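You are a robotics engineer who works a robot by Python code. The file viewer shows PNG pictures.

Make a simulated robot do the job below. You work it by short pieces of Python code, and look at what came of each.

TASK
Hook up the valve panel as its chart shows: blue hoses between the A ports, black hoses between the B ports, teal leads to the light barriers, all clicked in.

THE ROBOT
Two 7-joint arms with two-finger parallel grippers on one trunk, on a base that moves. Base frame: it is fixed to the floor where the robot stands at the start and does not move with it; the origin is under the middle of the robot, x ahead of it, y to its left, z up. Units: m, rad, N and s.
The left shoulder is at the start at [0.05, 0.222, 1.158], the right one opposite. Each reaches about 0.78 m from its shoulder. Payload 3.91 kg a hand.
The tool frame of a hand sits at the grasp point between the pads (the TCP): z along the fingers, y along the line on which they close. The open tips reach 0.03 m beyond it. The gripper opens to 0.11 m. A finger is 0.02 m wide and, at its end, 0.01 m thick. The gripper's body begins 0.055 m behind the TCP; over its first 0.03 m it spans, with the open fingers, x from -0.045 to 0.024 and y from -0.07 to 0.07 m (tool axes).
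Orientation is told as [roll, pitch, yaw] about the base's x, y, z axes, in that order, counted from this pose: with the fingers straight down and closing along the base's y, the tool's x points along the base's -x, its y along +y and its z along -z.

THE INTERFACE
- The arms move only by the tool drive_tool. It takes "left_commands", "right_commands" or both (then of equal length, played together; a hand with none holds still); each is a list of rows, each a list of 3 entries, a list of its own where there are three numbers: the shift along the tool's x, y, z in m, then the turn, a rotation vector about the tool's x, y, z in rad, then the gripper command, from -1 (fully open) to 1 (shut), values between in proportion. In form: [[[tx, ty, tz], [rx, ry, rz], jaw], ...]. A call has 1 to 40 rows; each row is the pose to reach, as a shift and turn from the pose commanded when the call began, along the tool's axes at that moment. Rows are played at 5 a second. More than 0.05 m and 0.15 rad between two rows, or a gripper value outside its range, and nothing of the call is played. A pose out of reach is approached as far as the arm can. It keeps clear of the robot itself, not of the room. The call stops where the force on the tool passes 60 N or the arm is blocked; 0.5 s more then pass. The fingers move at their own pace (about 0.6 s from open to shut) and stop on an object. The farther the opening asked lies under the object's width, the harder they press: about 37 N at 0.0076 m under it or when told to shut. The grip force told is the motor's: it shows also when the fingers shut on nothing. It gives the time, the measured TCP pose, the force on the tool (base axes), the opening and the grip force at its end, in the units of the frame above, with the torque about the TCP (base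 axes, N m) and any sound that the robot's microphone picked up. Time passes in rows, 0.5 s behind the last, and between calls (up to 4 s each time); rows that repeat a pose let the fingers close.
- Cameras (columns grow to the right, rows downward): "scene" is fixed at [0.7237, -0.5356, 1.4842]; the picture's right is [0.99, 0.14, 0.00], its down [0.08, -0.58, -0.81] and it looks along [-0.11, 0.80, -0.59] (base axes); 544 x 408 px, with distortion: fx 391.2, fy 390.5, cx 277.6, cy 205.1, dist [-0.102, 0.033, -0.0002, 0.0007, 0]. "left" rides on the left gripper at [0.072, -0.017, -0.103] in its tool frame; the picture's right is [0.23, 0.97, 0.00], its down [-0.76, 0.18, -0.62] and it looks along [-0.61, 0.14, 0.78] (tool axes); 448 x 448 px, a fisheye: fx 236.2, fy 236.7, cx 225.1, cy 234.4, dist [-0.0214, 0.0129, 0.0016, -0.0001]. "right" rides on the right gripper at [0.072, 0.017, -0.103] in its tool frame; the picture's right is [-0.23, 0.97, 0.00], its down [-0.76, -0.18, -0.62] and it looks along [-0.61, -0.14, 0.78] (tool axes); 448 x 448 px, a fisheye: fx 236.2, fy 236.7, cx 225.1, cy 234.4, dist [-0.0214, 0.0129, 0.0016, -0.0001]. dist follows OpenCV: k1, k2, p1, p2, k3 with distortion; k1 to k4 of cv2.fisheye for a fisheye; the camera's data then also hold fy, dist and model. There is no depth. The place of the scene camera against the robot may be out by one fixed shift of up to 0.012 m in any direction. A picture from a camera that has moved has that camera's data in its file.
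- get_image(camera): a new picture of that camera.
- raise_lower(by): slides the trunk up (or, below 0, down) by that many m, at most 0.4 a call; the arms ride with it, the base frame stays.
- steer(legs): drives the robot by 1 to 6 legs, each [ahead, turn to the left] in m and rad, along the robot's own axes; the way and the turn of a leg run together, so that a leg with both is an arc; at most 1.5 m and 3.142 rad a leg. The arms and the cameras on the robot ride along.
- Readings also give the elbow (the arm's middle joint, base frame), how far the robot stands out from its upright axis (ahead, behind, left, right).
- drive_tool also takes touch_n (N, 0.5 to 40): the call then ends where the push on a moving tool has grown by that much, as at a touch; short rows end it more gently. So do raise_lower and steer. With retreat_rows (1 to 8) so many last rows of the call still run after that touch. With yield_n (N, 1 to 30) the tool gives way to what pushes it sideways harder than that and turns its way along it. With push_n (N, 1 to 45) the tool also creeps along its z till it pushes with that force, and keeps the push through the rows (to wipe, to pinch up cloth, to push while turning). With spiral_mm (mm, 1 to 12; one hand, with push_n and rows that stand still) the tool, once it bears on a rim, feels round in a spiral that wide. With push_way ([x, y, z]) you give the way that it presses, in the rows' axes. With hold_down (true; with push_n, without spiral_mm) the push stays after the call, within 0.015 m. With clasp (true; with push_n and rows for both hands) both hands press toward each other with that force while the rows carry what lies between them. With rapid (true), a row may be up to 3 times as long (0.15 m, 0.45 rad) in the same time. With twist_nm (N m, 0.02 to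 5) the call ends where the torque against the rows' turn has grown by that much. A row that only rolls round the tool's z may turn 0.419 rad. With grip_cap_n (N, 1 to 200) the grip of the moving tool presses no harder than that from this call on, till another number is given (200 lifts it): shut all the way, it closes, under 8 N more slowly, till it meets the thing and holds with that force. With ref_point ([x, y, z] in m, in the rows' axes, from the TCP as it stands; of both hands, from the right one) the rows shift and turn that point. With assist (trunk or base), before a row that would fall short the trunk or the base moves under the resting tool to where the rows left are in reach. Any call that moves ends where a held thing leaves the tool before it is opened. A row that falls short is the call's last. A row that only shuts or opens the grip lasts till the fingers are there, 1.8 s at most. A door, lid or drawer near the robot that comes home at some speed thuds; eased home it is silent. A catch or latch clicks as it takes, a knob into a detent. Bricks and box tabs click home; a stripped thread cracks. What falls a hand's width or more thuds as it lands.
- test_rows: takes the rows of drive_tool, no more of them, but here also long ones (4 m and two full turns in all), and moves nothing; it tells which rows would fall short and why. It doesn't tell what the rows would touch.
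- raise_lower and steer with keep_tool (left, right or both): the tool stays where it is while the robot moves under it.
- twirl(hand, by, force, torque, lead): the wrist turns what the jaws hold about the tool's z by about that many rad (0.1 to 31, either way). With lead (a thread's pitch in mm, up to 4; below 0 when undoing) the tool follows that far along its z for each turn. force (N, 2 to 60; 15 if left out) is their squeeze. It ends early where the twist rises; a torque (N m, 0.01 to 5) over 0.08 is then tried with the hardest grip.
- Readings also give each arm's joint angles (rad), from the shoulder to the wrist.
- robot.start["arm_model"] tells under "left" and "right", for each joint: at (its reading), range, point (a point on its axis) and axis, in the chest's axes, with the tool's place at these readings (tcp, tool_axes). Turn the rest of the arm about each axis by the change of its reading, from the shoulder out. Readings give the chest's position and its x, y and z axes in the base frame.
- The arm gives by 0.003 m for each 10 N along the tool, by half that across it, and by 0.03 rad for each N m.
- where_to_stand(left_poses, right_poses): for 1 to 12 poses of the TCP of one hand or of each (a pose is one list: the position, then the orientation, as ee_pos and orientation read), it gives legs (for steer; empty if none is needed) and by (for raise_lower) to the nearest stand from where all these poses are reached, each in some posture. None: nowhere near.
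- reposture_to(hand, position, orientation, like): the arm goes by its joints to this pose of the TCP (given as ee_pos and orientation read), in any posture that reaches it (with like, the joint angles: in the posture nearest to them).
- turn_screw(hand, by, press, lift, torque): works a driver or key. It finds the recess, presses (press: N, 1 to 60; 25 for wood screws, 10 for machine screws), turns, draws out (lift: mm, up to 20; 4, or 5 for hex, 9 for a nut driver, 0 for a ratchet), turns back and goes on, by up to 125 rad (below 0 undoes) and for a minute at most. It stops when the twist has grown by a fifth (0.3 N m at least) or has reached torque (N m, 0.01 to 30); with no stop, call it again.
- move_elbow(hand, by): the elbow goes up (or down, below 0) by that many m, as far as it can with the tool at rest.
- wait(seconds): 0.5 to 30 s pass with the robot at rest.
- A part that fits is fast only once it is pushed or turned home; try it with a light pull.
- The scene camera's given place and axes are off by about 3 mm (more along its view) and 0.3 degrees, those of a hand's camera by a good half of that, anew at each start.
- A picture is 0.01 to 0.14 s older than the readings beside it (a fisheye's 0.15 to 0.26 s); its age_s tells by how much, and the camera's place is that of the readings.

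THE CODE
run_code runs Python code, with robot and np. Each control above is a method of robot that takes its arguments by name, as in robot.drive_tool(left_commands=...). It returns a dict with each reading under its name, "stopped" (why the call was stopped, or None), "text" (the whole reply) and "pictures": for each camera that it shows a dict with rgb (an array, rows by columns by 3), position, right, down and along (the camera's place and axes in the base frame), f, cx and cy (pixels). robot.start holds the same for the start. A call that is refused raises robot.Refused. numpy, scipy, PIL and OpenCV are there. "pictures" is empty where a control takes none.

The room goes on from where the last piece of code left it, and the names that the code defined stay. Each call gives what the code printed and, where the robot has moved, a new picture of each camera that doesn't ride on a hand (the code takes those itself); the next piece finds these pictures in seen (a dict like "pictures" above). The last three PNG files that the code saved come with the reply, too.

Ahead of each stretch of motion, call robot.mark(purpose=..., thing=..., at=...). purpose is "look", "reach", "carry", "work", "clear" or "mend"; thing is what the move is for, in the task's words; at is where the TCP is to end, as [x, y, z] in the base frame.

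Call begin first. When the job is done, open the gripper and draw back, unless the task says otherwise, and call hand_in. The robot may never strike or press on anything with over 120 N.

Request:
begin()

```text
The code runs in /workdir/runs/start0.
clock: 0.0
left_ee_pos: [0.3997, 0.2337, 1.1099]
left_orientation: [-0.001, -0.001, 0.001]
left_contact_force: [0.7, 0.5, -0.1]
left_wrist_torque: [-0.01, 0.01, 0.01]
left_width: 0.1101
left_finger_force: 0.2
left_joint angles: [-0.567, 2.372, 0.756, 1.876, -0.941, 1.398, -2.381]
left_elbow: [0.1809, 0.4163, 1.3372]
right_ee_pos: [0.395, -0.0814, 1.151]
right_orientation: [0.0, 0.001, 0.001]
right_contact_force: [-0.4, 0.0, -0.5]
right_wrist_torque: [0.04, -0.03, -0.03]
right_width: 0.11
right_finger_force: 0.1
right_joint angles: [1.752, 0.436, -1.183, 1.709, -1.323, 2.0, -1.782]
right_elbow: [0.3202, -0.3328, 1.2147]
trunk travel left (down, up): [-0.4, 0.082]
robot x, y, heading: [0.0027, 0.0028, 0.001]
stands out: [0.449, 0.293, 0.494, 0.398]
chest position: [-0.0001, 0.0007, 1.1565]
chest axes: [[1.0, 0.0, 0.0], [0.0, 1.0, 0.0], [0.0, 0.0, 1.0]]
at 0 s; pictures: scene
```

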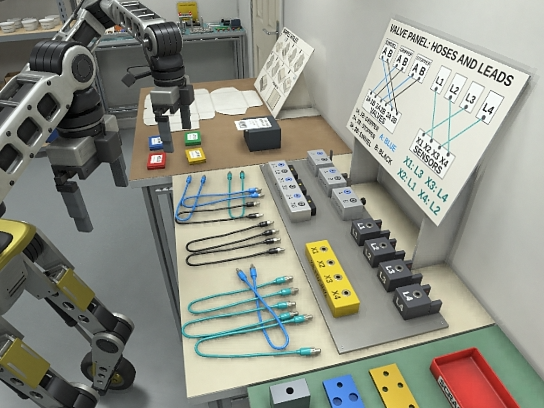

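```python
import numpy as np, cv2
from PIL import Image
print(robot.start.keys())
print(robot.start['arm_model'])
def save(p,name,scale=2):
    im=Image.fromarray(p['rgb']); im=im.resize((int(im.width*scale),int(im.height*scale)),Image.LANCZOS); im.save(name)
S0=robot.get_image(camera='scene')
print(S0.keys()); print(S0['text'])
p=S0['pictures']['scene']; print({k:v for k,v in p.items() if k!='rgb'})
save(p,'scene.png',3)
L0=robot.get_image(camera='left'); R0=robot.get_image(camera='right')
save(L0['pictures']['left'],'l.png'); save(R0['pictures']['right'],'r.png')
print({k:v for k,v in L0['pictures']['left'].items() if k!='rgb'})
```

```text
dict_keys(['stopped', 'text', 'clock', 'left_ee_pos', 'left_orientation', 'left_contact_force', 'left_wrist_torque', 'left_width', 'left_finger_force', 'left_joint angles', 'left_elbow', 'right_ee_pos', 'right_orientation', 'right_contact_force', 'right_wrist_torque', 'right_width', 'right_finger_force', 'right_joint angles', 'right_elbow', 'trunk travel left (down, up)', 'robot x, y, heading', 'stands out', 'chest position', 'chest axes', 'pictures', 'arm_model'])
{'left': {'at': [-0.56776, 2.3719, 0.7559, 1.87658, -0.94003, 1.39836, -2.38098], 'range': [[-1.15192, 2.96706], [-0.40143, 2.56563], [-2.56563, 2.56563], [0.03491, 2.51327], [-2.86234, 2.86234], [-2.00713, 2.00713], [-3.00197, 3.00197]], 'point': [[0.05, 0.1578, 0.0], [0.05, 0.2222, 0.0], [0.0845, 0.2844, 0.0541], [0.1823, 0.4195, 0.1804], [0.2607, 0.3672, 0.1762], [0.4004, 0.2342, 0.1426], [0.4004, 0.2342, 0.0876]], 'axis': [[0.0, -1.0, 0.0], [0.8432, 0.0, -0.5377], [-0.3861, -0.6959, -0.6055], [0.3061, 0.5225, -0.7958], [-0.7135, 0.6793, 0.1715], [0.6895, 0.7243, -0.0003], [0.0002, 0.0002, 1.0]], 'slides': [False, False, False, False, False, False, False], 'tcp': [0.4004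, 0.2341, -0.0474], 'tool_axes': [[-1.0, 0.0001, 0.0002], [0.0001, 1.0, -0.0002], [-0.0002, -0.0002, -1.0]]}, 'right': {'at': [1.75231, 0.43633, -1.18264, 1.70798, -1.32331, 2.00015, -1.7825], 'range': [[-1.15192, 2.96706], [-0.40143, 2.56563], [-2.56563, 2.56563], [0.03491, 2.51327], [-2.86234, 2.86234], [-2.00713, 2.00713], [-3.00197, 3.00197]], 'point': [[0.05, -0.1578, 0.0], [0.05, -0.2222, 0.0], [0.1296, -0.26, 0.0146], [0.3216, -0.3312, 0.0576], [0.3578, -0.2554, 0.1004], [0.3953, -0.0813, 0.1819], [0.3953, -0.0813, 0.1269]], 'axis': [[0.0, -1.0, 0.0], [0.1806, 0.0, -0.9836], [0.8914, -0.4226, 0.1636], [-0.3245, -0.3431, 0.8815], [0.1915, 0.8888, 0.4164], [-0.9776, 0.2105, 0.0001], [-0.0001, 0.0001, -1.0]], 'slides': [False, False, False, False, False, False, False], 'tcp': [0.3953, -0.0813, -0.0081], 'tool_axes': [[-1.0, 0.0004, 0.0001], [0.0004, 1.0, 0.0001], [-0.0001, 0.0001, -1.0]]}}
dict_keys(['stopped', 'text', 'taken', 'pictures'])
taken
{'position': array([ 0.7237, -0.5356,  1.4842]), 'right': array([0.9908, 0.1357, 0.    ]), 'down': array([ 0.0798, -0.5831, -0.8085]), 'along': array([-0.1097,  0.801 , -0.5885]), 'f': 391.2, 'cx': 277.6, 'cy': 205.1, 'fy': 390.5, 'dist': array([-0.102 ,  0.033 , -0.0002,  0.0007,  0.    ]), 'model': 'radial', 'age_s': 0.059}
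{'position': array([0.3269, 0.2166, 1.215 ]), 'right': array([-2.265e-01,  9.740e-01, -6.000e-04]), 'down': array([0.7616, 0.1774, 0.6232]), 'along': array([ 0.6072,  0.1408, -0.782 ]), 'f': 236.2, 'cx': 225.1, 'cy': 234.4, 'fy': 236.7, 'dist': array([-0.0214,  0.0129,  0.0016, -0.0001]), 'model': 'fisheye', 'age_s': 0.258}
at 0 s; pictures: scene.png, l.png, r.png
```

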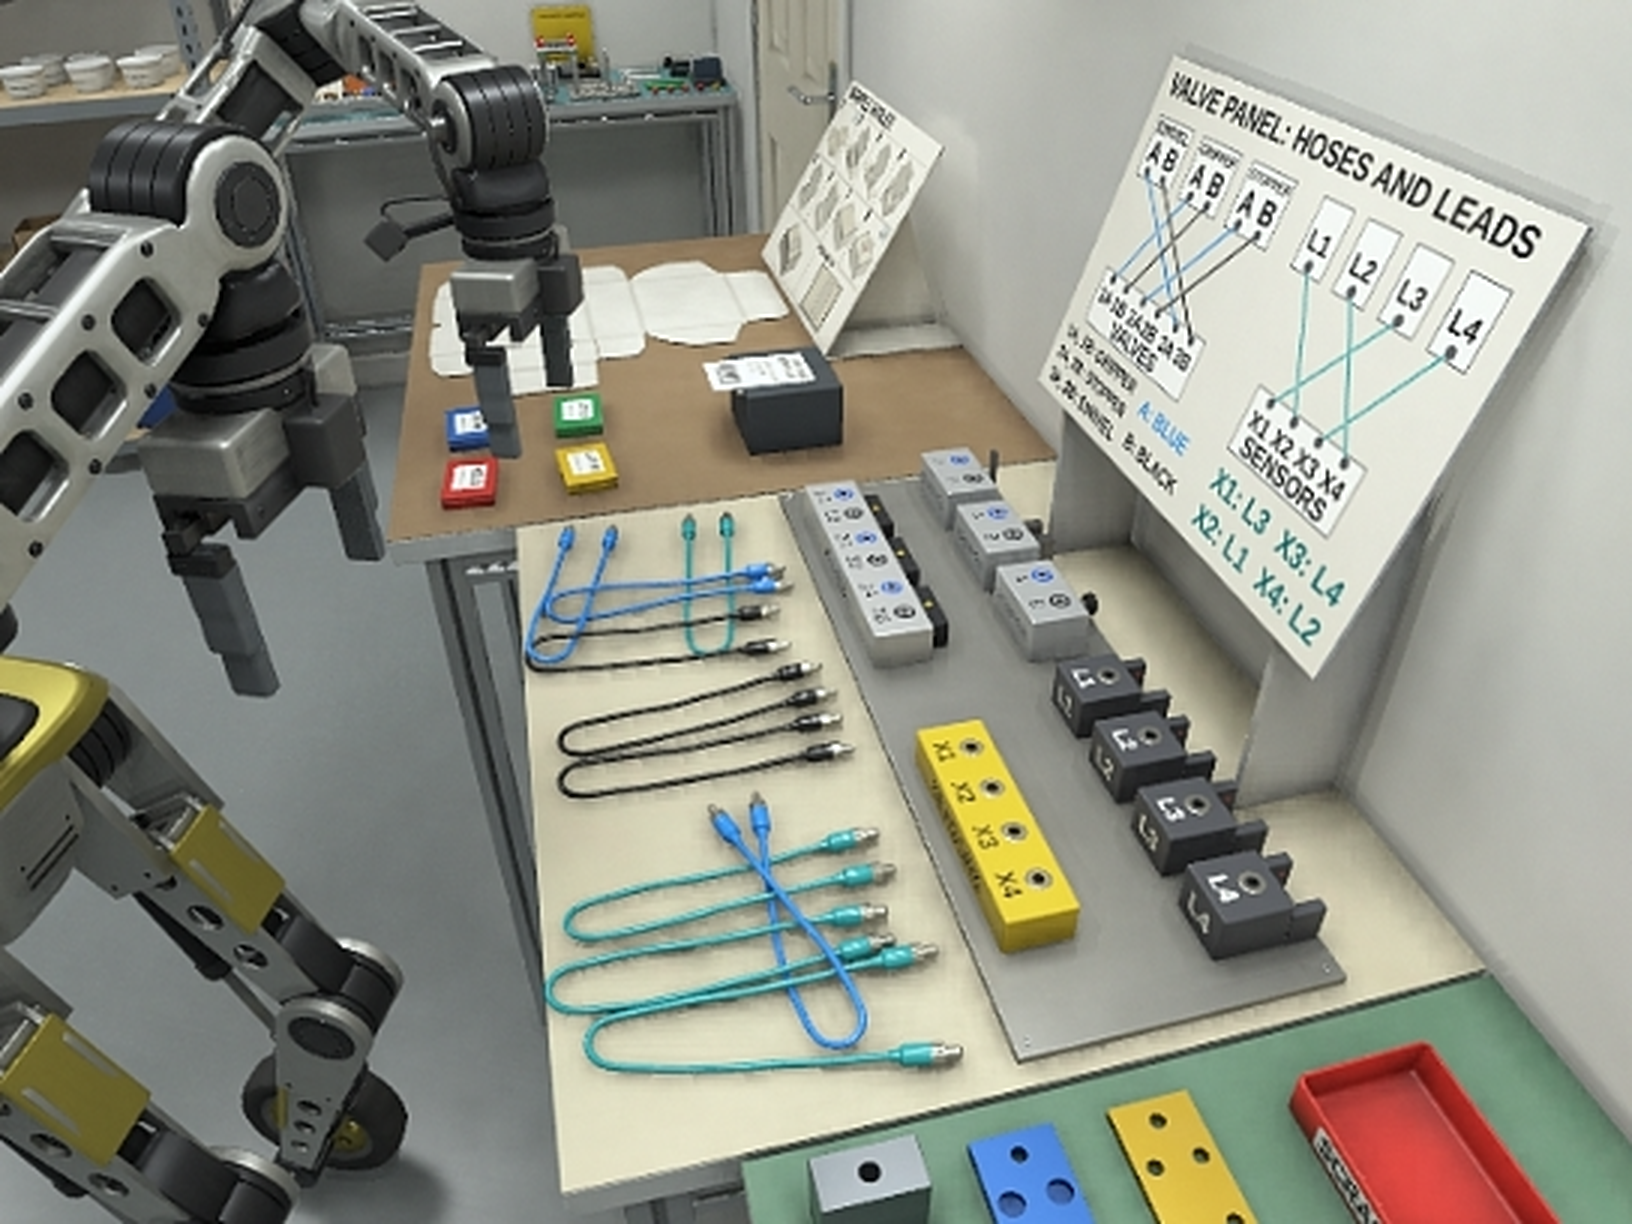

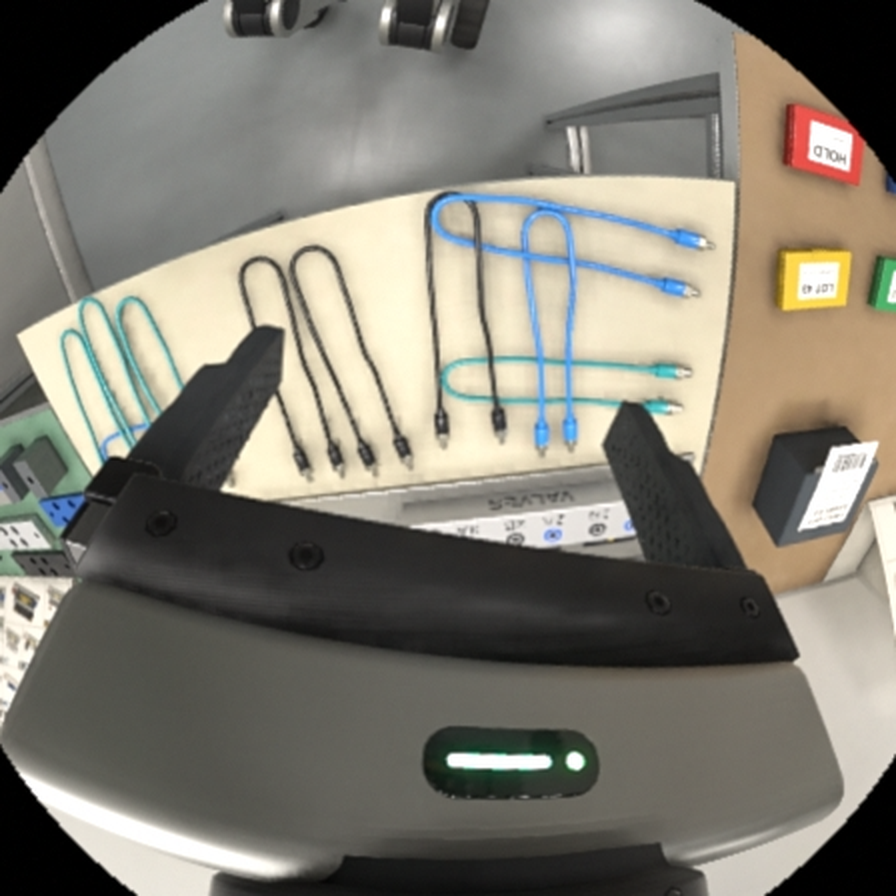

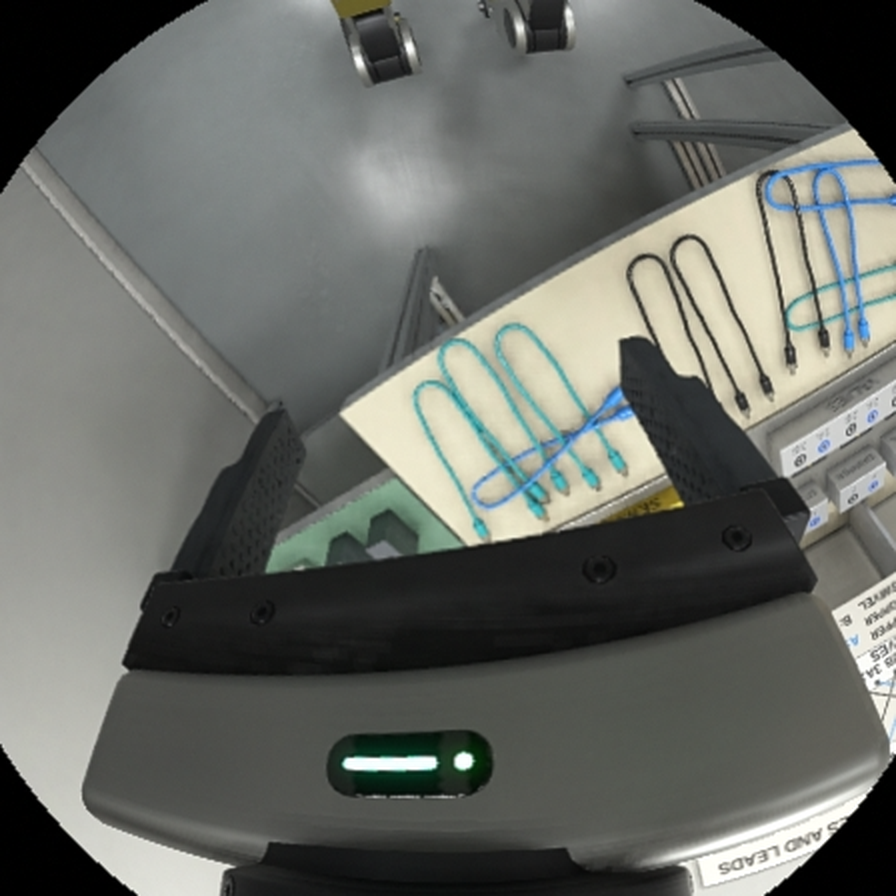

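```python
def crop(p,box,name,scale=6):
    rgb=p['rgb'] if isinstance(p,dict) else p
    im=Image.fromarray(rgb).crop(box); im=im.resize((int(im.width*scale),int(im.height*scale)),Image.BICUBIC); im.save(name)
ims=[robot.get_image(camera='scene')['pictures']['scene']['rgb'].astype(float) for i in range(8)]
print([np.abs(ims[0]-i).mean() for i in ims])
avg=np.mean(ims,0).astype(np.uint8)
crop(avg,(340,10,540,230),'a.png',6)
crop(avg,(255,140,455,360),'b.png',6)
crop(avg,(165,160,335,370),'c.png',6)
```

```text
[np.float64(0.0), np.float64(0.7984429065743944), np.float64(0.8009464508842753), np.float64(0.7974742286620531), np.float64(0.798231149077278), np.float64(0.8003697496155325), np.float64(0.7998305940023068), np.float64(0.7998005574778931)]
at 0 s; pictures: a.png, b.png, c.png
```

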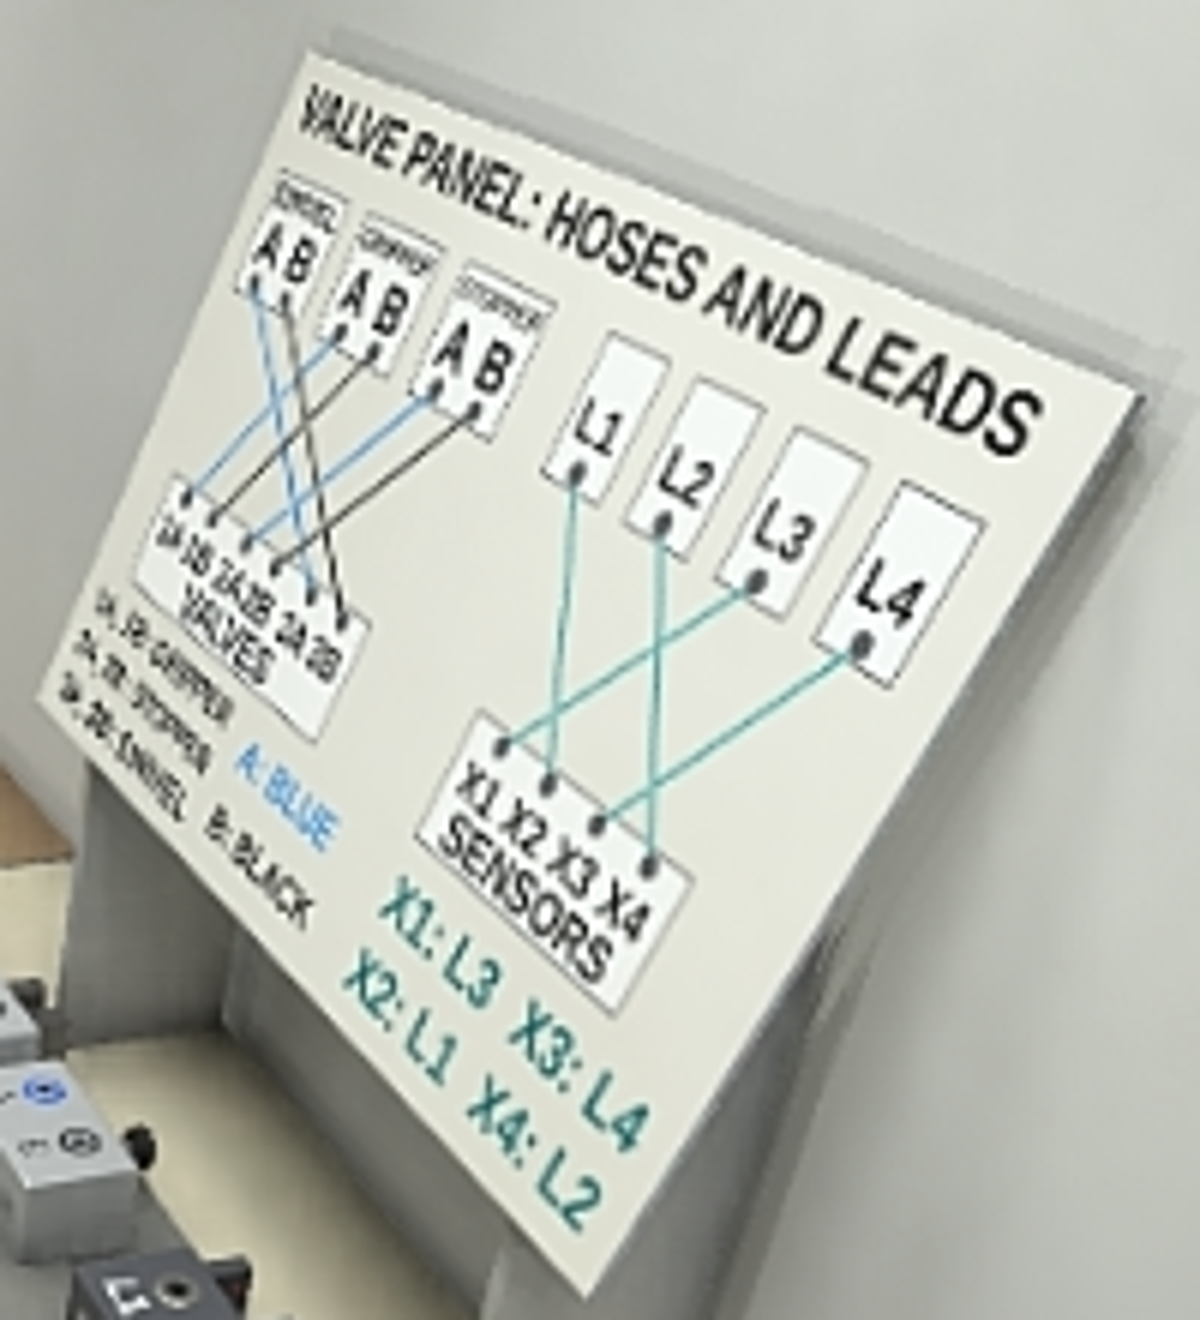

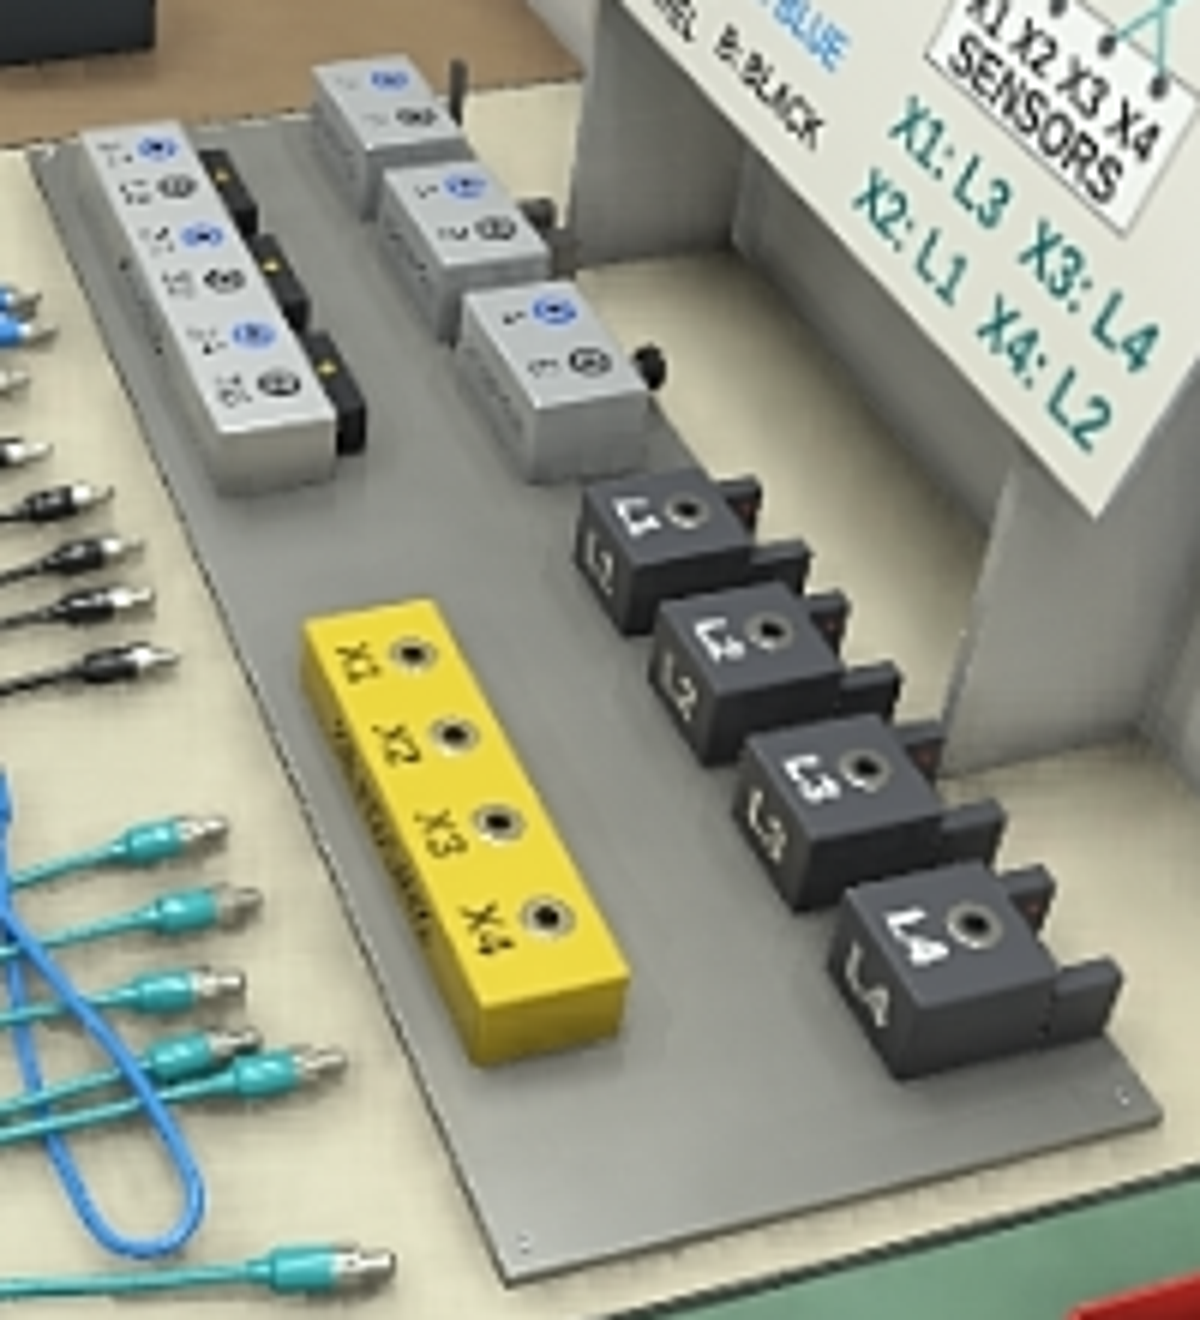

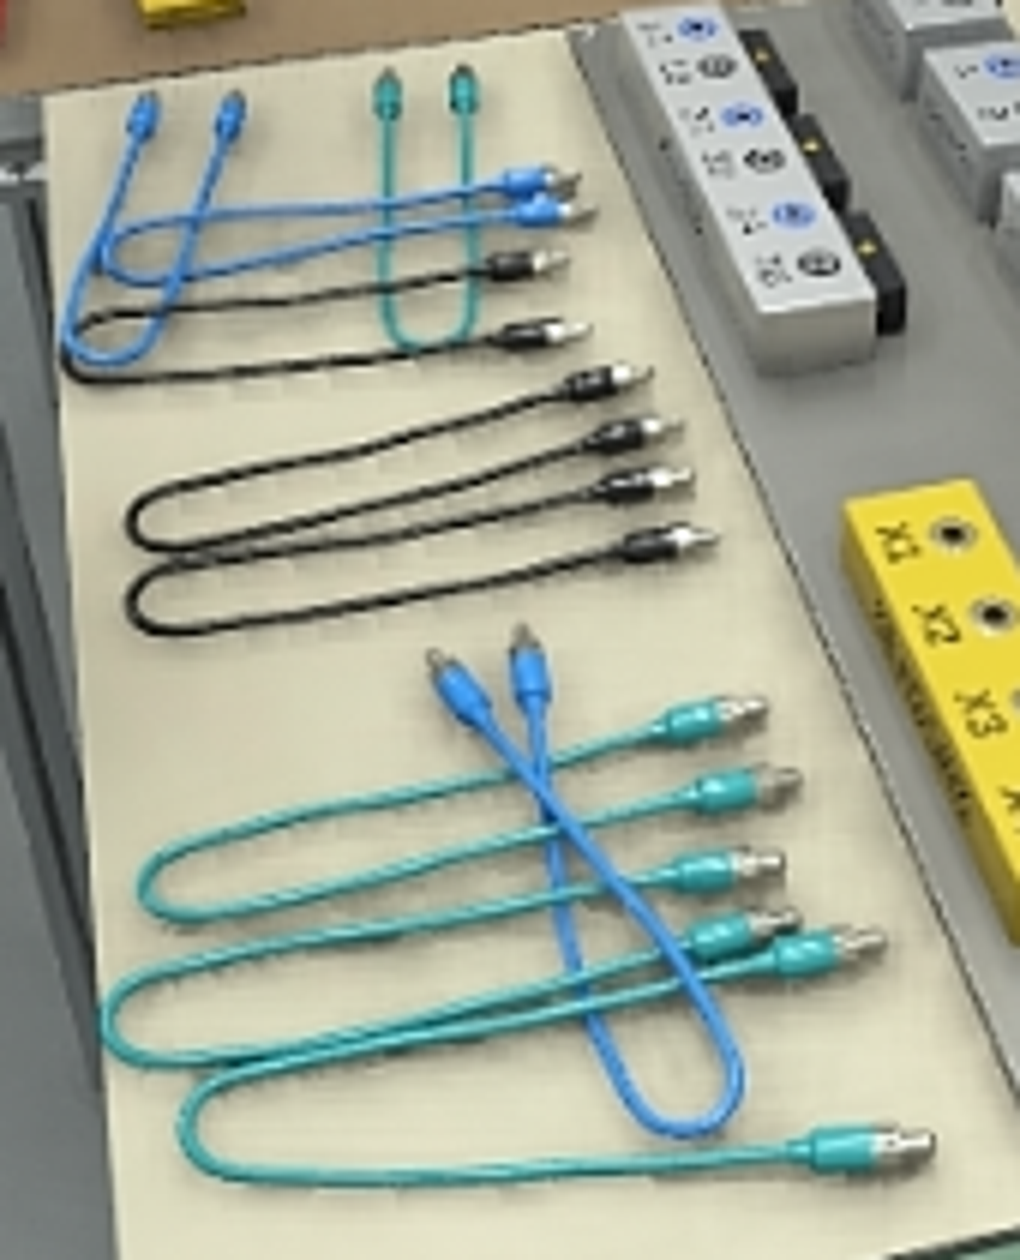

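```python
from scipy.spatial.transform import Rotation as Rot
from scipy.optimize import least_squares
def camR(p): return np.array([p['right'],p['down'],p['along']],float)
def proj(p,X):
    X=np.atleast_2d(np.array(X,float)); c=(X-p['position'])@camR(p).T
    k=p['dist']
    if p['model']=='fisheye':
        r=np.hypot(c[:,0],c[:,1]); th=np.arctan2(r,c[:,2]); td=th*(1+k[0]*th**2+k[1]*th**4+k[2]*th**6+k[3]*th**8)
        s=td/np.maximum(r,1e-12); u=c[:,0]*s; v=c[:,1]*s
    else:
        x=c[:,0]/c[:,2]; y=c[:,1]/c[:,2]; r2=x*x+y*y; d=1+k[0]*r2+k[1]*r2**2+k[4]*r2**3
        u=x*d+2*k[2]*x*y+k[3]*(r2+2*x*x); v=y*d+k[2]*(r2+2*y*y)+2*k[3]*x*y
    return np.stack([p['f']*u+p['cx'],p['fy']*v+p['cy']],1)
def ray(p,uv):
    u=(uv[0]-p['cx'])/p['f']; v=(uv[1]-p['cy'])/p['fy']; k=p['dist']
    if p['model']=='fisheye':
        td=np.hypot(u,v); th=td
        for i in range(30): th=td/(1+k[0]*th**2+k[1]*th**4+k[2]*th**6+k[3]*th**8)
        d=np.array([np.sin(th)*u/max(td,1e-12),np.sin(th)*v/max(td,1e-12),np.cos(th)])
    else:
        x,y=u,v
        for i in range(30):
            r2=x*x+y*y; dd=1+k[0]*r2+k[1]*r2**2+k[4]*r2**3
            x=(u-2*k[2]*x*y-k[3]*(r2+2*x*x))/dd; y=(v-k[2]*(r2+2*y*y)-2*k[3]*x*y)/dd
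        d=np.array([x,y,1.]); d/=np.linalg.norm(d)
    return camR(p).T@d
def onz(p,uv,z):
    d=ray(p,uv); o=np.array(p['position']); return o+d*(z-o[2])/d[2]
def tri(obs):
    A=np.zeros((3,3)); b=np.zeros(3)
    for p,uv in obs:
        d=ray(p,uv); M=np.eye(3)-np.outer(d,d); A+=M; b+=M@p['position']
    X=np.linalg.solve(A,b)
    return X,[np.round(proj(p,X)[0]-uv,1) for p,uv in obs]
def getavg(cam,n=6):
    ps=[robot.get_image(camera=cam)['pictures'][cam] for i in range(n)]
    q=dict(ps[-1]); q['rgb']=np.mean([a['rgb'].astype(float) for a in ps],0).round().astype(np.uint8); return q
def gcrop(p,box,name,scale=6,step=10,pts=None):
    rgb=p['rgb']
    im=np.array(Image.fromarray(rgb).crop(box).resize((int((box[2]-box[0])*scale),int((box[3]-box[1])*scale)),Image.BICUBIC))
    for u in range(int(np.ceil(box[0]/step))*step,box[2],step):
        x=int((u-box[0]+.5)*scale); cv2.line(im,(x,0),(x,8),(255,0,0),1); cv2.putText(im,str(u),(x-12,20),0,.4,(255,0,0),1)
    for v in range(int(np.ceil(box[1]/step))*step,box[3],step):
        y=int((v-box[1]+.5)*scale); cv2.line(im,(0,y),(8,y),(255,0,0),1); cv2.putText(im,str(v),(10,y+4),0,.4,(255,0,0),1)
    if pts is not None:
        for q in proj(p,pts):
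            cv2.drawMarker(im,(int((q[0]-box[0]+.5)*scale),int((q[1]-box[1]+.5)*scale)),(255,0,255),cv2.MARKER_CROSS,9,1)
    if name: Image.fromarray(im).save(name)
    return im
def ortho(p,xr,yr,z,name=None,res=0.0005,pts=None,grid=0.02):
    # top view: up = +x, left = +y
    xs=np.arange(xr[1],xr[0],-res); ys=np.arange(yr[1],yr[0],-res)
    X,Y=np.meshgrid(xs,ys,indexing='ij'); P=np.stack([X.ravel(),Y.ravel(),np.full(X.size,z)],1)
    uv=proj(p,P).astype(np.float32)
    im=cv2.remap(p['rgb'],uv[:,0].reshape(X.shape),uv[:,1].reshape(X.shape),cv2.INTER_CUBIC)
    if grid:
      for x in np.arange(np.ceil(xr[0]/grid)*grid,xr[1],grid):
        r=int(round((xr[1]-x)/res)); cv2.line(im,(0,r),(8,r),(255,0,0),1); cv2.putText(im,'%.2f'%x,(10,r+4),0,.35,(255,0,0),1)
      for y in np.arange(np.ceil(yr[0]/grid)*grid,yr[1],grid):
        c=int(round((yr[1]-y)/res)); cv2.line(im,(c,0),(c,8),(255,0,0),1); cv2.putText(im,'%.2f'%y,(c-14,20),0,.35,(255,0,0),1)
    if pts is not None:
        for q in pts: cv2.drawMarker(im,(int(round((yr[1]-q[1])/res)),int(round((xr[1]-q[0])/res))),(255,0,255),cv2.MARKER_CROSS,9,1)
    if name: Image.fromarray(im).save(name)
    return im
PS=getavg('scene'); PL=getavg('left'); PR=getavg('right')
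gcrop(PL,(130,85,380,290),'a.png',6)
gcrop(PR,(160,70,448,290),'b.png',5)
gcrop(PR,(370,170,448,300),'c.png',9)
```

```text
at 0 s; pictures: a.png, b.png, c.png
```

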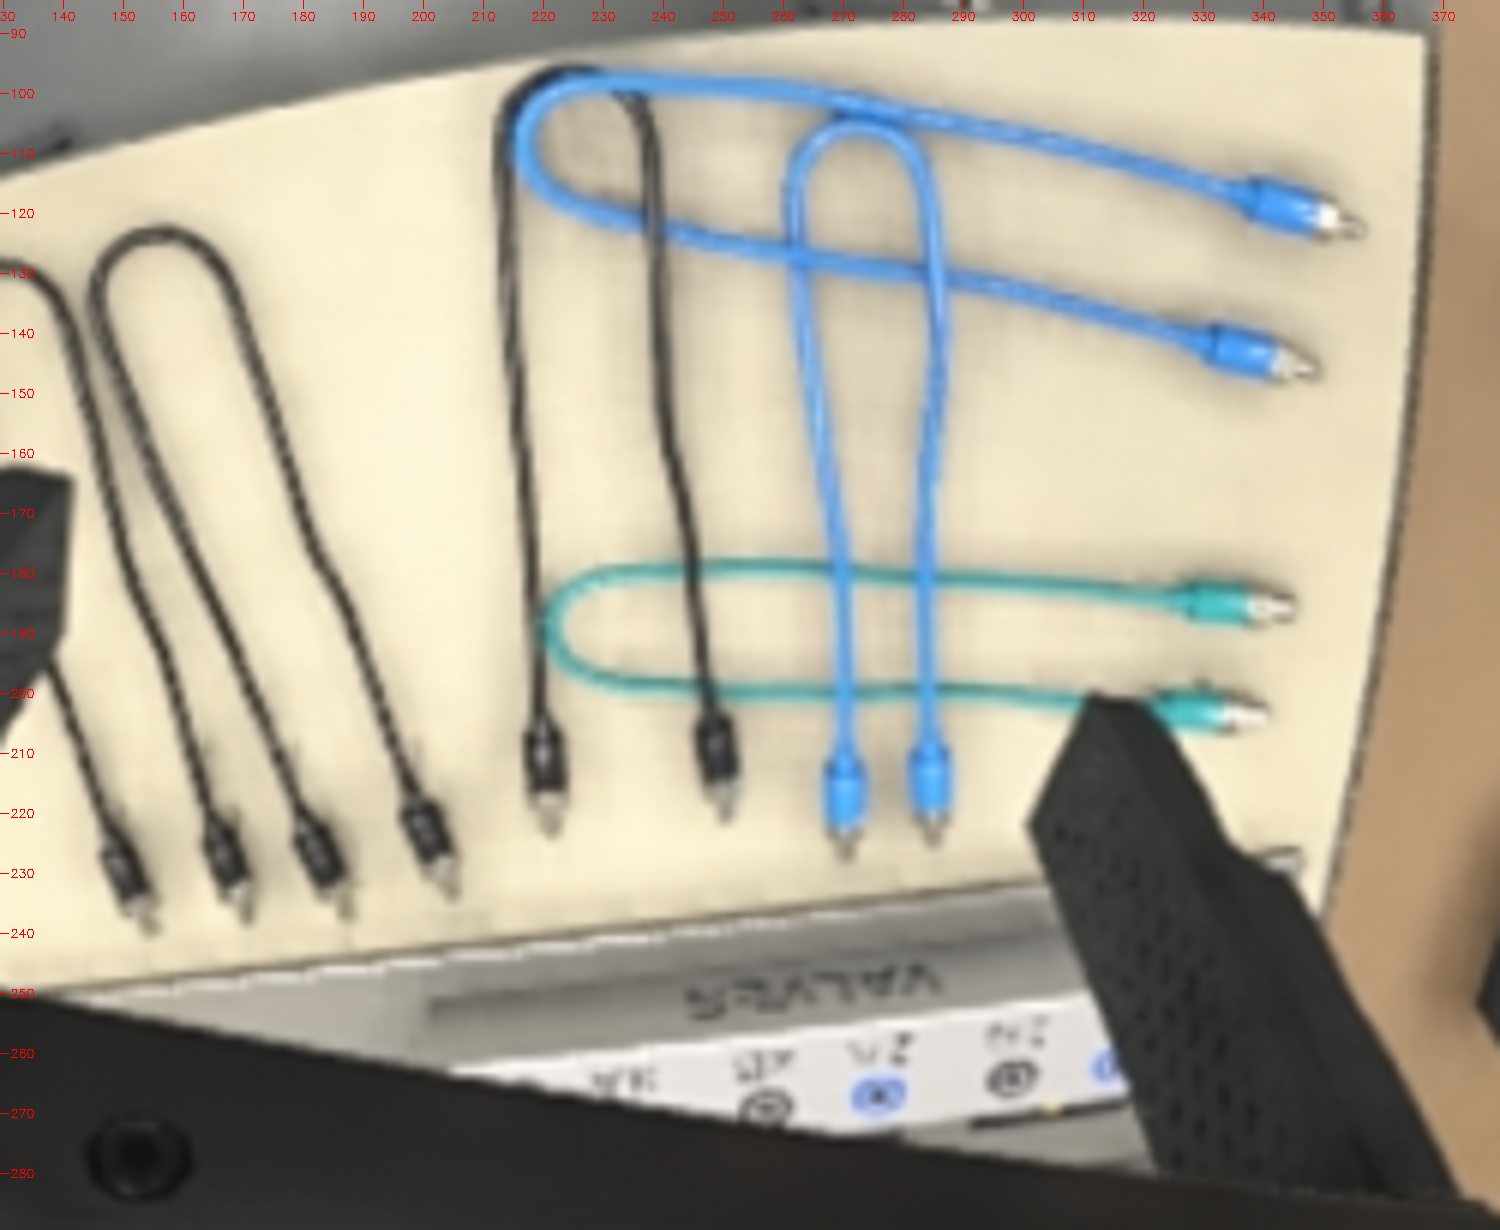

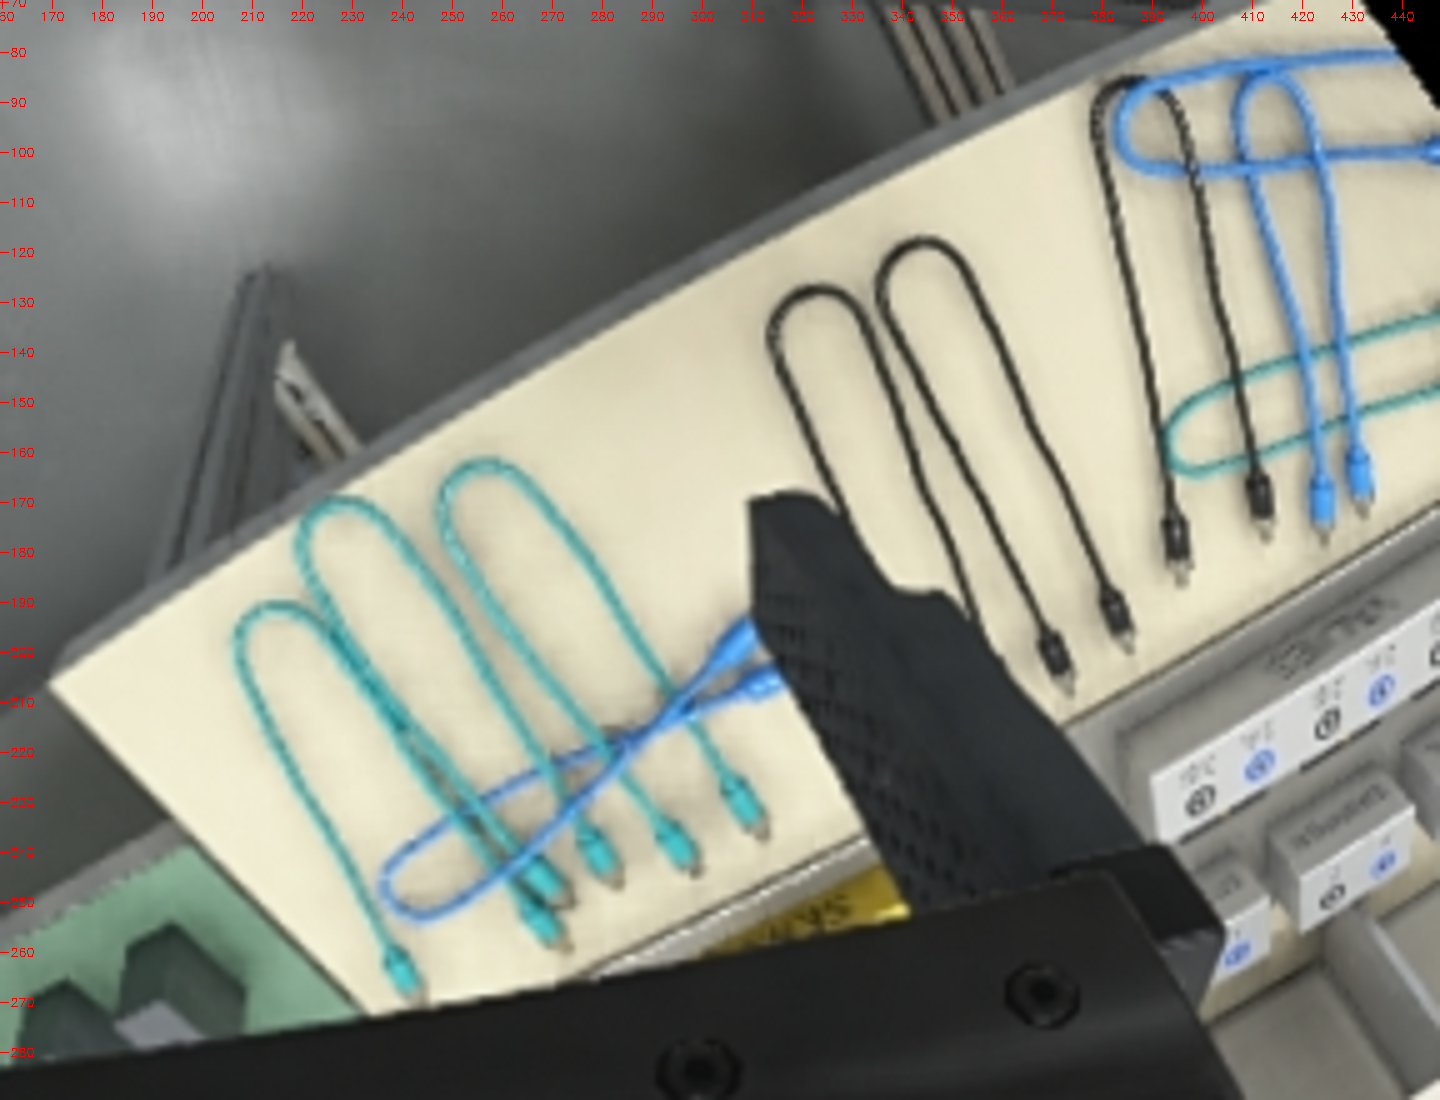

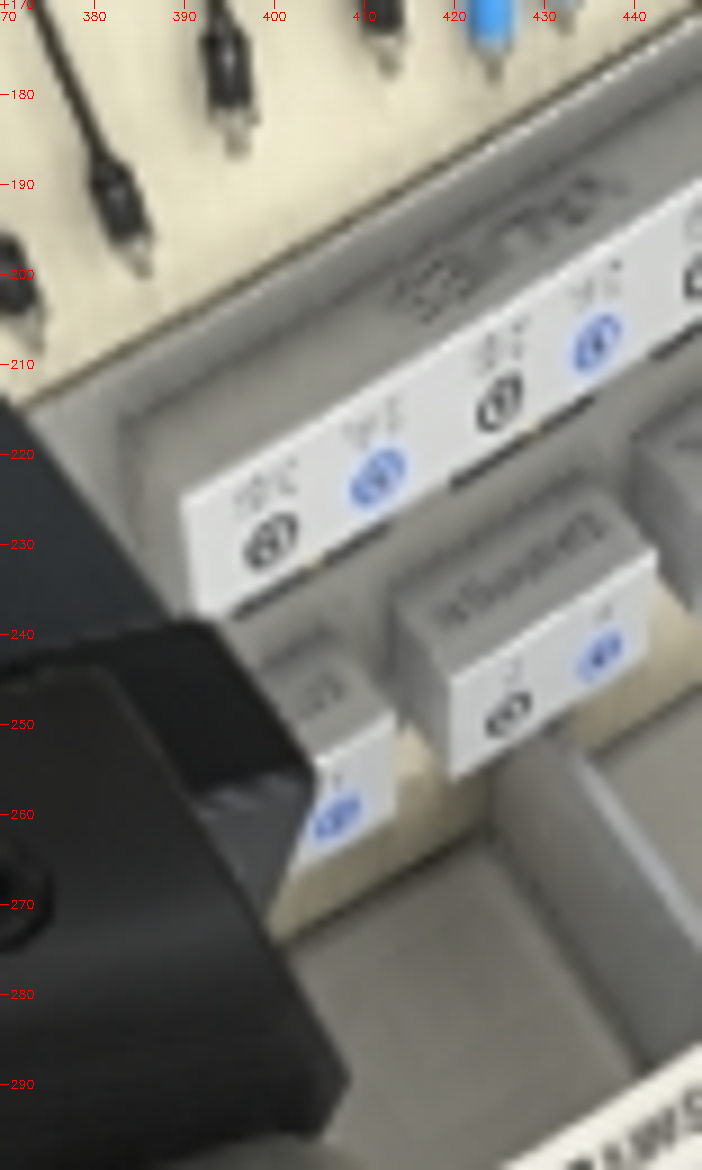

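```python
np.set_printoptions(precision=4,suppress=True,linewidth=160)
def cv(box,s,xy): return np.array([box[0]+xy[0]/s-.5+.5/s,box[1]+xy[1]/s-.5+.5/s])
sp={'1A':(158,148),'1B':(177,186),'2A':(202,236),'2B':(224,278),'3A':(253,334),'3B':(279,382),'WA':(388,78),'WB':(416,116),'GA':(465,185),'GB':(495,228),'SA':(554,310),'SB':(590,360),
'X1':(413,654),'X2':(454,735),'X3':(498,822),'X4':(547,917),'L1':(686,510),'L2':(771,630),'L3':(864,767),'L4':(972,923)}
sp={k:cv((255,140),6,v) for k,v in sp.items()}
lp={k:cv((130,85),6,v) for k,v in {'1B':(1012,1078),'2A':(878,1096),'2B':(765,1109)}.items()}
rp={k:cv((370,170),9,v) for k,v in {'3B':(270,546),'3A':(377,479),'2B':(499,405),'2A':(596,343),'GB':(508,714),'GA':(599,657),'SA':(336,818)}.items()}
for k in sp:
    o=[(PS,sp[k])]+([(PL,lp[k])] if k in lp else [])+([(PR,rp[k])] if k in rp else [])
    if len(o)>1: print(k,*tri(o))
    if len(o)>2: print('  LR',*tri(o[1:]))
# plugs bodies
sc={'B1a':(143,117),'B1b':(231,116),'T1a':(388,97),'T1b':(463,94),'B2a':(523,182),'B2b':(539,211),'K1a':(511,264),'K1b':(528,336),'K2a':(590,383),'K2b':(618,436),'K3a':(628,486),'K3b':(650,546),
'B3a':(460,692),'B3b':(530,674),'T2a':(694,721),'T2b':(726,791),'T3a':(703,871),'T3b':(719,936),'T4a':(806,956),'T4b':(843,1150)}
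sc={k:cv((165,160),6,v) for k,v in sc.items()}
lc={k:cv((130,85),6,v) for k,v in {'B1a':(1286,205),'B1b':(1243,353),'T1a':(1220,603),'B2a':(931,775),'B2b':(845,793),'K1a':(717,746),'K1b':(545,760),'K2a':(427,832),'K2b':(319,858),'K3a':(226,861),'K3b':(124,873)}.items()}
rc={k:cv((160,70),5,v) for k,v in {'B2a':(1359,469),'B2b':(1321,501),'K1a':(1259,492),'K1b':(1176,536),'K2a':(1114,612),'K2b':(1054,654),'T2a':(742,801),'T2b':(677,847),'T3a':(596,851),'T3b':(543,876),'T4a':(538,920),'T4b':(402,974)}.items()}
for k in sc:
    o=[(PS,sc[k])]+([(PL,lc[k])] if k in lc else [])+([(PR,rc[k])] if k in rc else [])
    if len(o)>1: print(k,*tri(o))
    if len(o)>2: print('  LR',*tri(o[1:]))
```

```text
1B [0.6107 0.4305 0.9007] [array([ 0.1, -0.2]), array([-0.1, -0.3])]
2A [0.6298 0.3861 0.902 ] [array([ 0.8, -0.4]), array([-1.5,  0.7]), array([ 0.5, -1.8])]
  LR [0.6395 0.3947 0.8931] [array([0. , 1.3]), array([-0.3, -1. ])]
2B [0.6438 0.3513 0.902 ] [array([ 0.9, -0.2]), array([-1.5,  0.9]), array([ 0.7, -1.9])]
  LR [0.654  0.3588 0.8928] [array([-0. ,  1.4]), array([-0.4, -1.1])]
3A [0.6596 0.3018 0.9071] [array([ 0.1, -0.4]), array([-0.4, -0.2])]
3B [0.674  0.2674 0.9074] [array([ 0.2, -0.5]), array([-0.4, -0.3])]
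GA [0.7475 0.4262 0.9148] [array([ 0.1, -0.1]), array([-0.1, -0. ])]
GB [0.7621 0.3911 0.914 ] [array([ 0.1, -0.2]), array([-0.1, -0.1])]
SA [0.7887 0.3286 0.9129] [array([ 0.1, -0.2]), array([-0.1, -0.1])]
B1a [0.3289 0.406  0.8647] [array([ 1. , -0.6]), array([-0.7, -2.1])]
B1b [0.3726 0.4099 0.8663] [array([ 0.8, -0.6]), array([-0.6, -1.6])]
T1a [0.4454 0.4365 0.8667] [array([ 0.5, -0.5]), array([-0.4, -1.1])]
B2a [0.5284 0.3707 0.8664] [array([ 1. , -0.5]), array([-1.7,  0.4]), array([ 0.5, -1.9])]
  LR [0.5352 0.3786 0.8572] [array([-0.2,  1.5]), array([-0.2, -1.1])]
B2b [0.5411 0.3462 0.8675] [array([ 1.2, -0.5]), array([-2.1,  0.7]), array([ 0.7, -2.4])]
  LR [0.5494 0.3546 0.8566] [array([-0.2,  1.9]), array([-0.3, -1.5])]
K1a [0.5353 0.305  0.8654] [array([ 1. , -0.3]), array([-1.7,  0.7]), array([ 0.6, -2.1])]
  LR [0.5415 0.3103 0.8571] [array([-0.2,  1.7]), array([-0.3, -1.3])]
K1b [0.5526 0.2573 0.8638] [array([ 1.2, -0.7]), array([-1.7,  0.6]), array([ 0.2, -2.3])]
  LR [0.558  0.261  0.8579] [array([-0.2,  1.8]), array([-0.3, -1.4])]
K2a [0.5854 0.2269 0.865 ] [array([ 1.4, -0.6]), array([-1.9,  0.6]), array([ 0.5, -2.4])]
  LR [0.5929 0.2307 0.8573] [array([-0.2,  1.7]), array([-0.3, -1.4])]
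K2b [0.6024 0.1955 0.8648] [array([ 1.5, -0.9]), array([-1.7,  0.3]), array([ 0.1, -2.3])]
  LR [0.609  0.1984 0.8592] [array([-0.2,  1.5]), array([-0.3, -1.2])]
K3a [0.6089 0.1677 0.8616] [array([ 0.7, -0.7]), array([-0.5, -1.1])]
K3b [0.6225 0.1342 0.8609] [array([ 0.7, -0.6]), array([-0.4, -0.9])]
T2a [0.6522 0.0411 0.867 ] [array([ 0.8, -1.3]), array([-1.2, -0.8])]
T2b [0.6681 0.0094 0.8693] [array([ 1.2, -1.8]), array([-1.6, -1.2])]
T3a [ 0.6644 -0.0259  0.8674] [array([ 1.1, -1.5]), array([-1.4, -0.9])]
T3b [ 0.6732 -0.0509  0.8668] [array([ 1.3, -1.8]), array([-1.5, -1.1])]
T4a [ 0.7014 -0.0553  0.8656] [array([ 0.9, -1.4]), array([-1.1, -0.8])]
T4b [ 0.7201 -0.1236  0.8651] [array([ 1.6, -2.1]), array([-1.6, -1.1])]
at 0 s; pictures: none, as the robot has not moved
```

```python
def adj(p,d):
    q=dict(p); R=Rot.from_rotvec(d[3:6]).as_matrix(); C=camR(p)
    q['position']=np.array(p['position'])+C.T@d[:3]
    C2=(C.T@R).T; q['right'],q['down'],q['along']=C2; return q
names=[k for k in sp if k in lp or k in rp]+[k for k in sc if k in lc or k in rc]
def obs0(k):
    o=[]
    for cam,P,ds in (('scene',PS,(sp,sc)),('left',PL,(lp,lc)),('right',PR,(rp,rc))):
        for d in ds:
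            if k in d: o.append((cam,P,d[k]))
    return o
X0=np.array([tri([(a[1],a[2]) for a in obs0(k)])[0] for k in names])
def res(x):
    D={'scene':x[0:6],'left':x[6:12],'right':x[12:18]}; X=x[21:].reshape(-1,3); r=[]
    for k,Xk in zip(names,X):
        for cam,P,uv in obs0(k): r+=list((proj(adj(P,D[cam]),Xk)[0]-uv)/0.4)
        if k in sc: r.append((Xk[2]-x[18])/0.001)
        elif k[0] in '123': r.append((Xk[2]-x[19])/0.0003)
        else: r.append((Xk[2]-x[20])/0.0003)
    r+=list(x[0:3]/0.007)+list(x[3:6]/0.004)+list(x[6:9]/0.002)+list(x[9:12]/0.003)+list(x[12:15]/0.002)+list(x[15:18]/0.003)
    return np.array(r)
sol=least_squares(res,np.r_[np.zeros(18),0.865,0.9,0.91,X0.ravel()])
x=sol.x; print(x[:18].reshape(3,6),x[18:21],np.sqrt(np.mean(sol.fun**2)))
DC={'scene':x[0:6],'left':x[6:12],'right':x[12:18]}
for k,Xk in zip(names,x[21:].reshape(-1,3)): print(k,Xk)
PSa,PLa,PRa=adj(PS,DC['scene']),adj(PL,DC['left']),adj(PR,DC['right'])
ortho(PSa,(0.25,1.1),(-0.3,0.65),x[18]-0.005,'a.png',res=0.0008,grid=0.05)
ortho(PLa,(0.28,0.68),(0.05,0.5),x[18]-0.004,'b.png',res=0.0004)
ortho(PRa,(0.4,0.8),(-0.25,0.2),x[18]-0.004,'c.png',res=0.0004)
```

```text
[[ 0.0088  0.0005  0.0054 -0.0008  0.0005  0.0015]
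 [-0.0004  0.0018  0.0006 -0.0019 -0.0003 -0.0006]
 [-0.001  -0.0021 -0.0012  0.002   0.0004 -0.0004]] [0.8592 0.8961 0.9036] 0.3669814613167997
1B [0.6192 0.4351 0.8961]
2A [0.6363 0.3922 0.8961]
2B [0.6504 0.3567 0.8961]
3A [0.6674 0.3143 0.8961]
3B [0.6822 0.2793 0.8961]
GA [0.7568 0.4413 0.9036]
GB [0.7713 0.4044 0.9036]
SA [0.7978 0.3393 0.9036]
B1a [0.3343 0.4117 0.8589]
B1b [0.3784 0.4164 0.8592]
T1a [0.4523 0.4435 0.8593]
B2a [0.5337 0.3773 0.8592]
B2b [0.5468 0.3528 0.8597]
K1a [0.5403 0.3097 0.8591]
K1b [0.5574 0.2608 0.8587]
K2a [0.5909 0.2303 0.8594]
K2b [0.6081 0.1983 0.8596]
K3a [0.6166 0.1683 0.8593]
K3b [0.63   0.1344 0.8591]
T2a [0.6586 0.0459 0.8588]
T2b [0.675  0.0141 0.86  ]
T3a [ 0.6707 -0.0222  0.8594]
T3b [ 0.6794 -0.0478  0.8593]
T4a [ 0.7077 -0.0524  0.859 ]
T4b [ 0.7259 -0.1218  0.8591]
at 0 s; pictures: a.png, b.png, c.png
```

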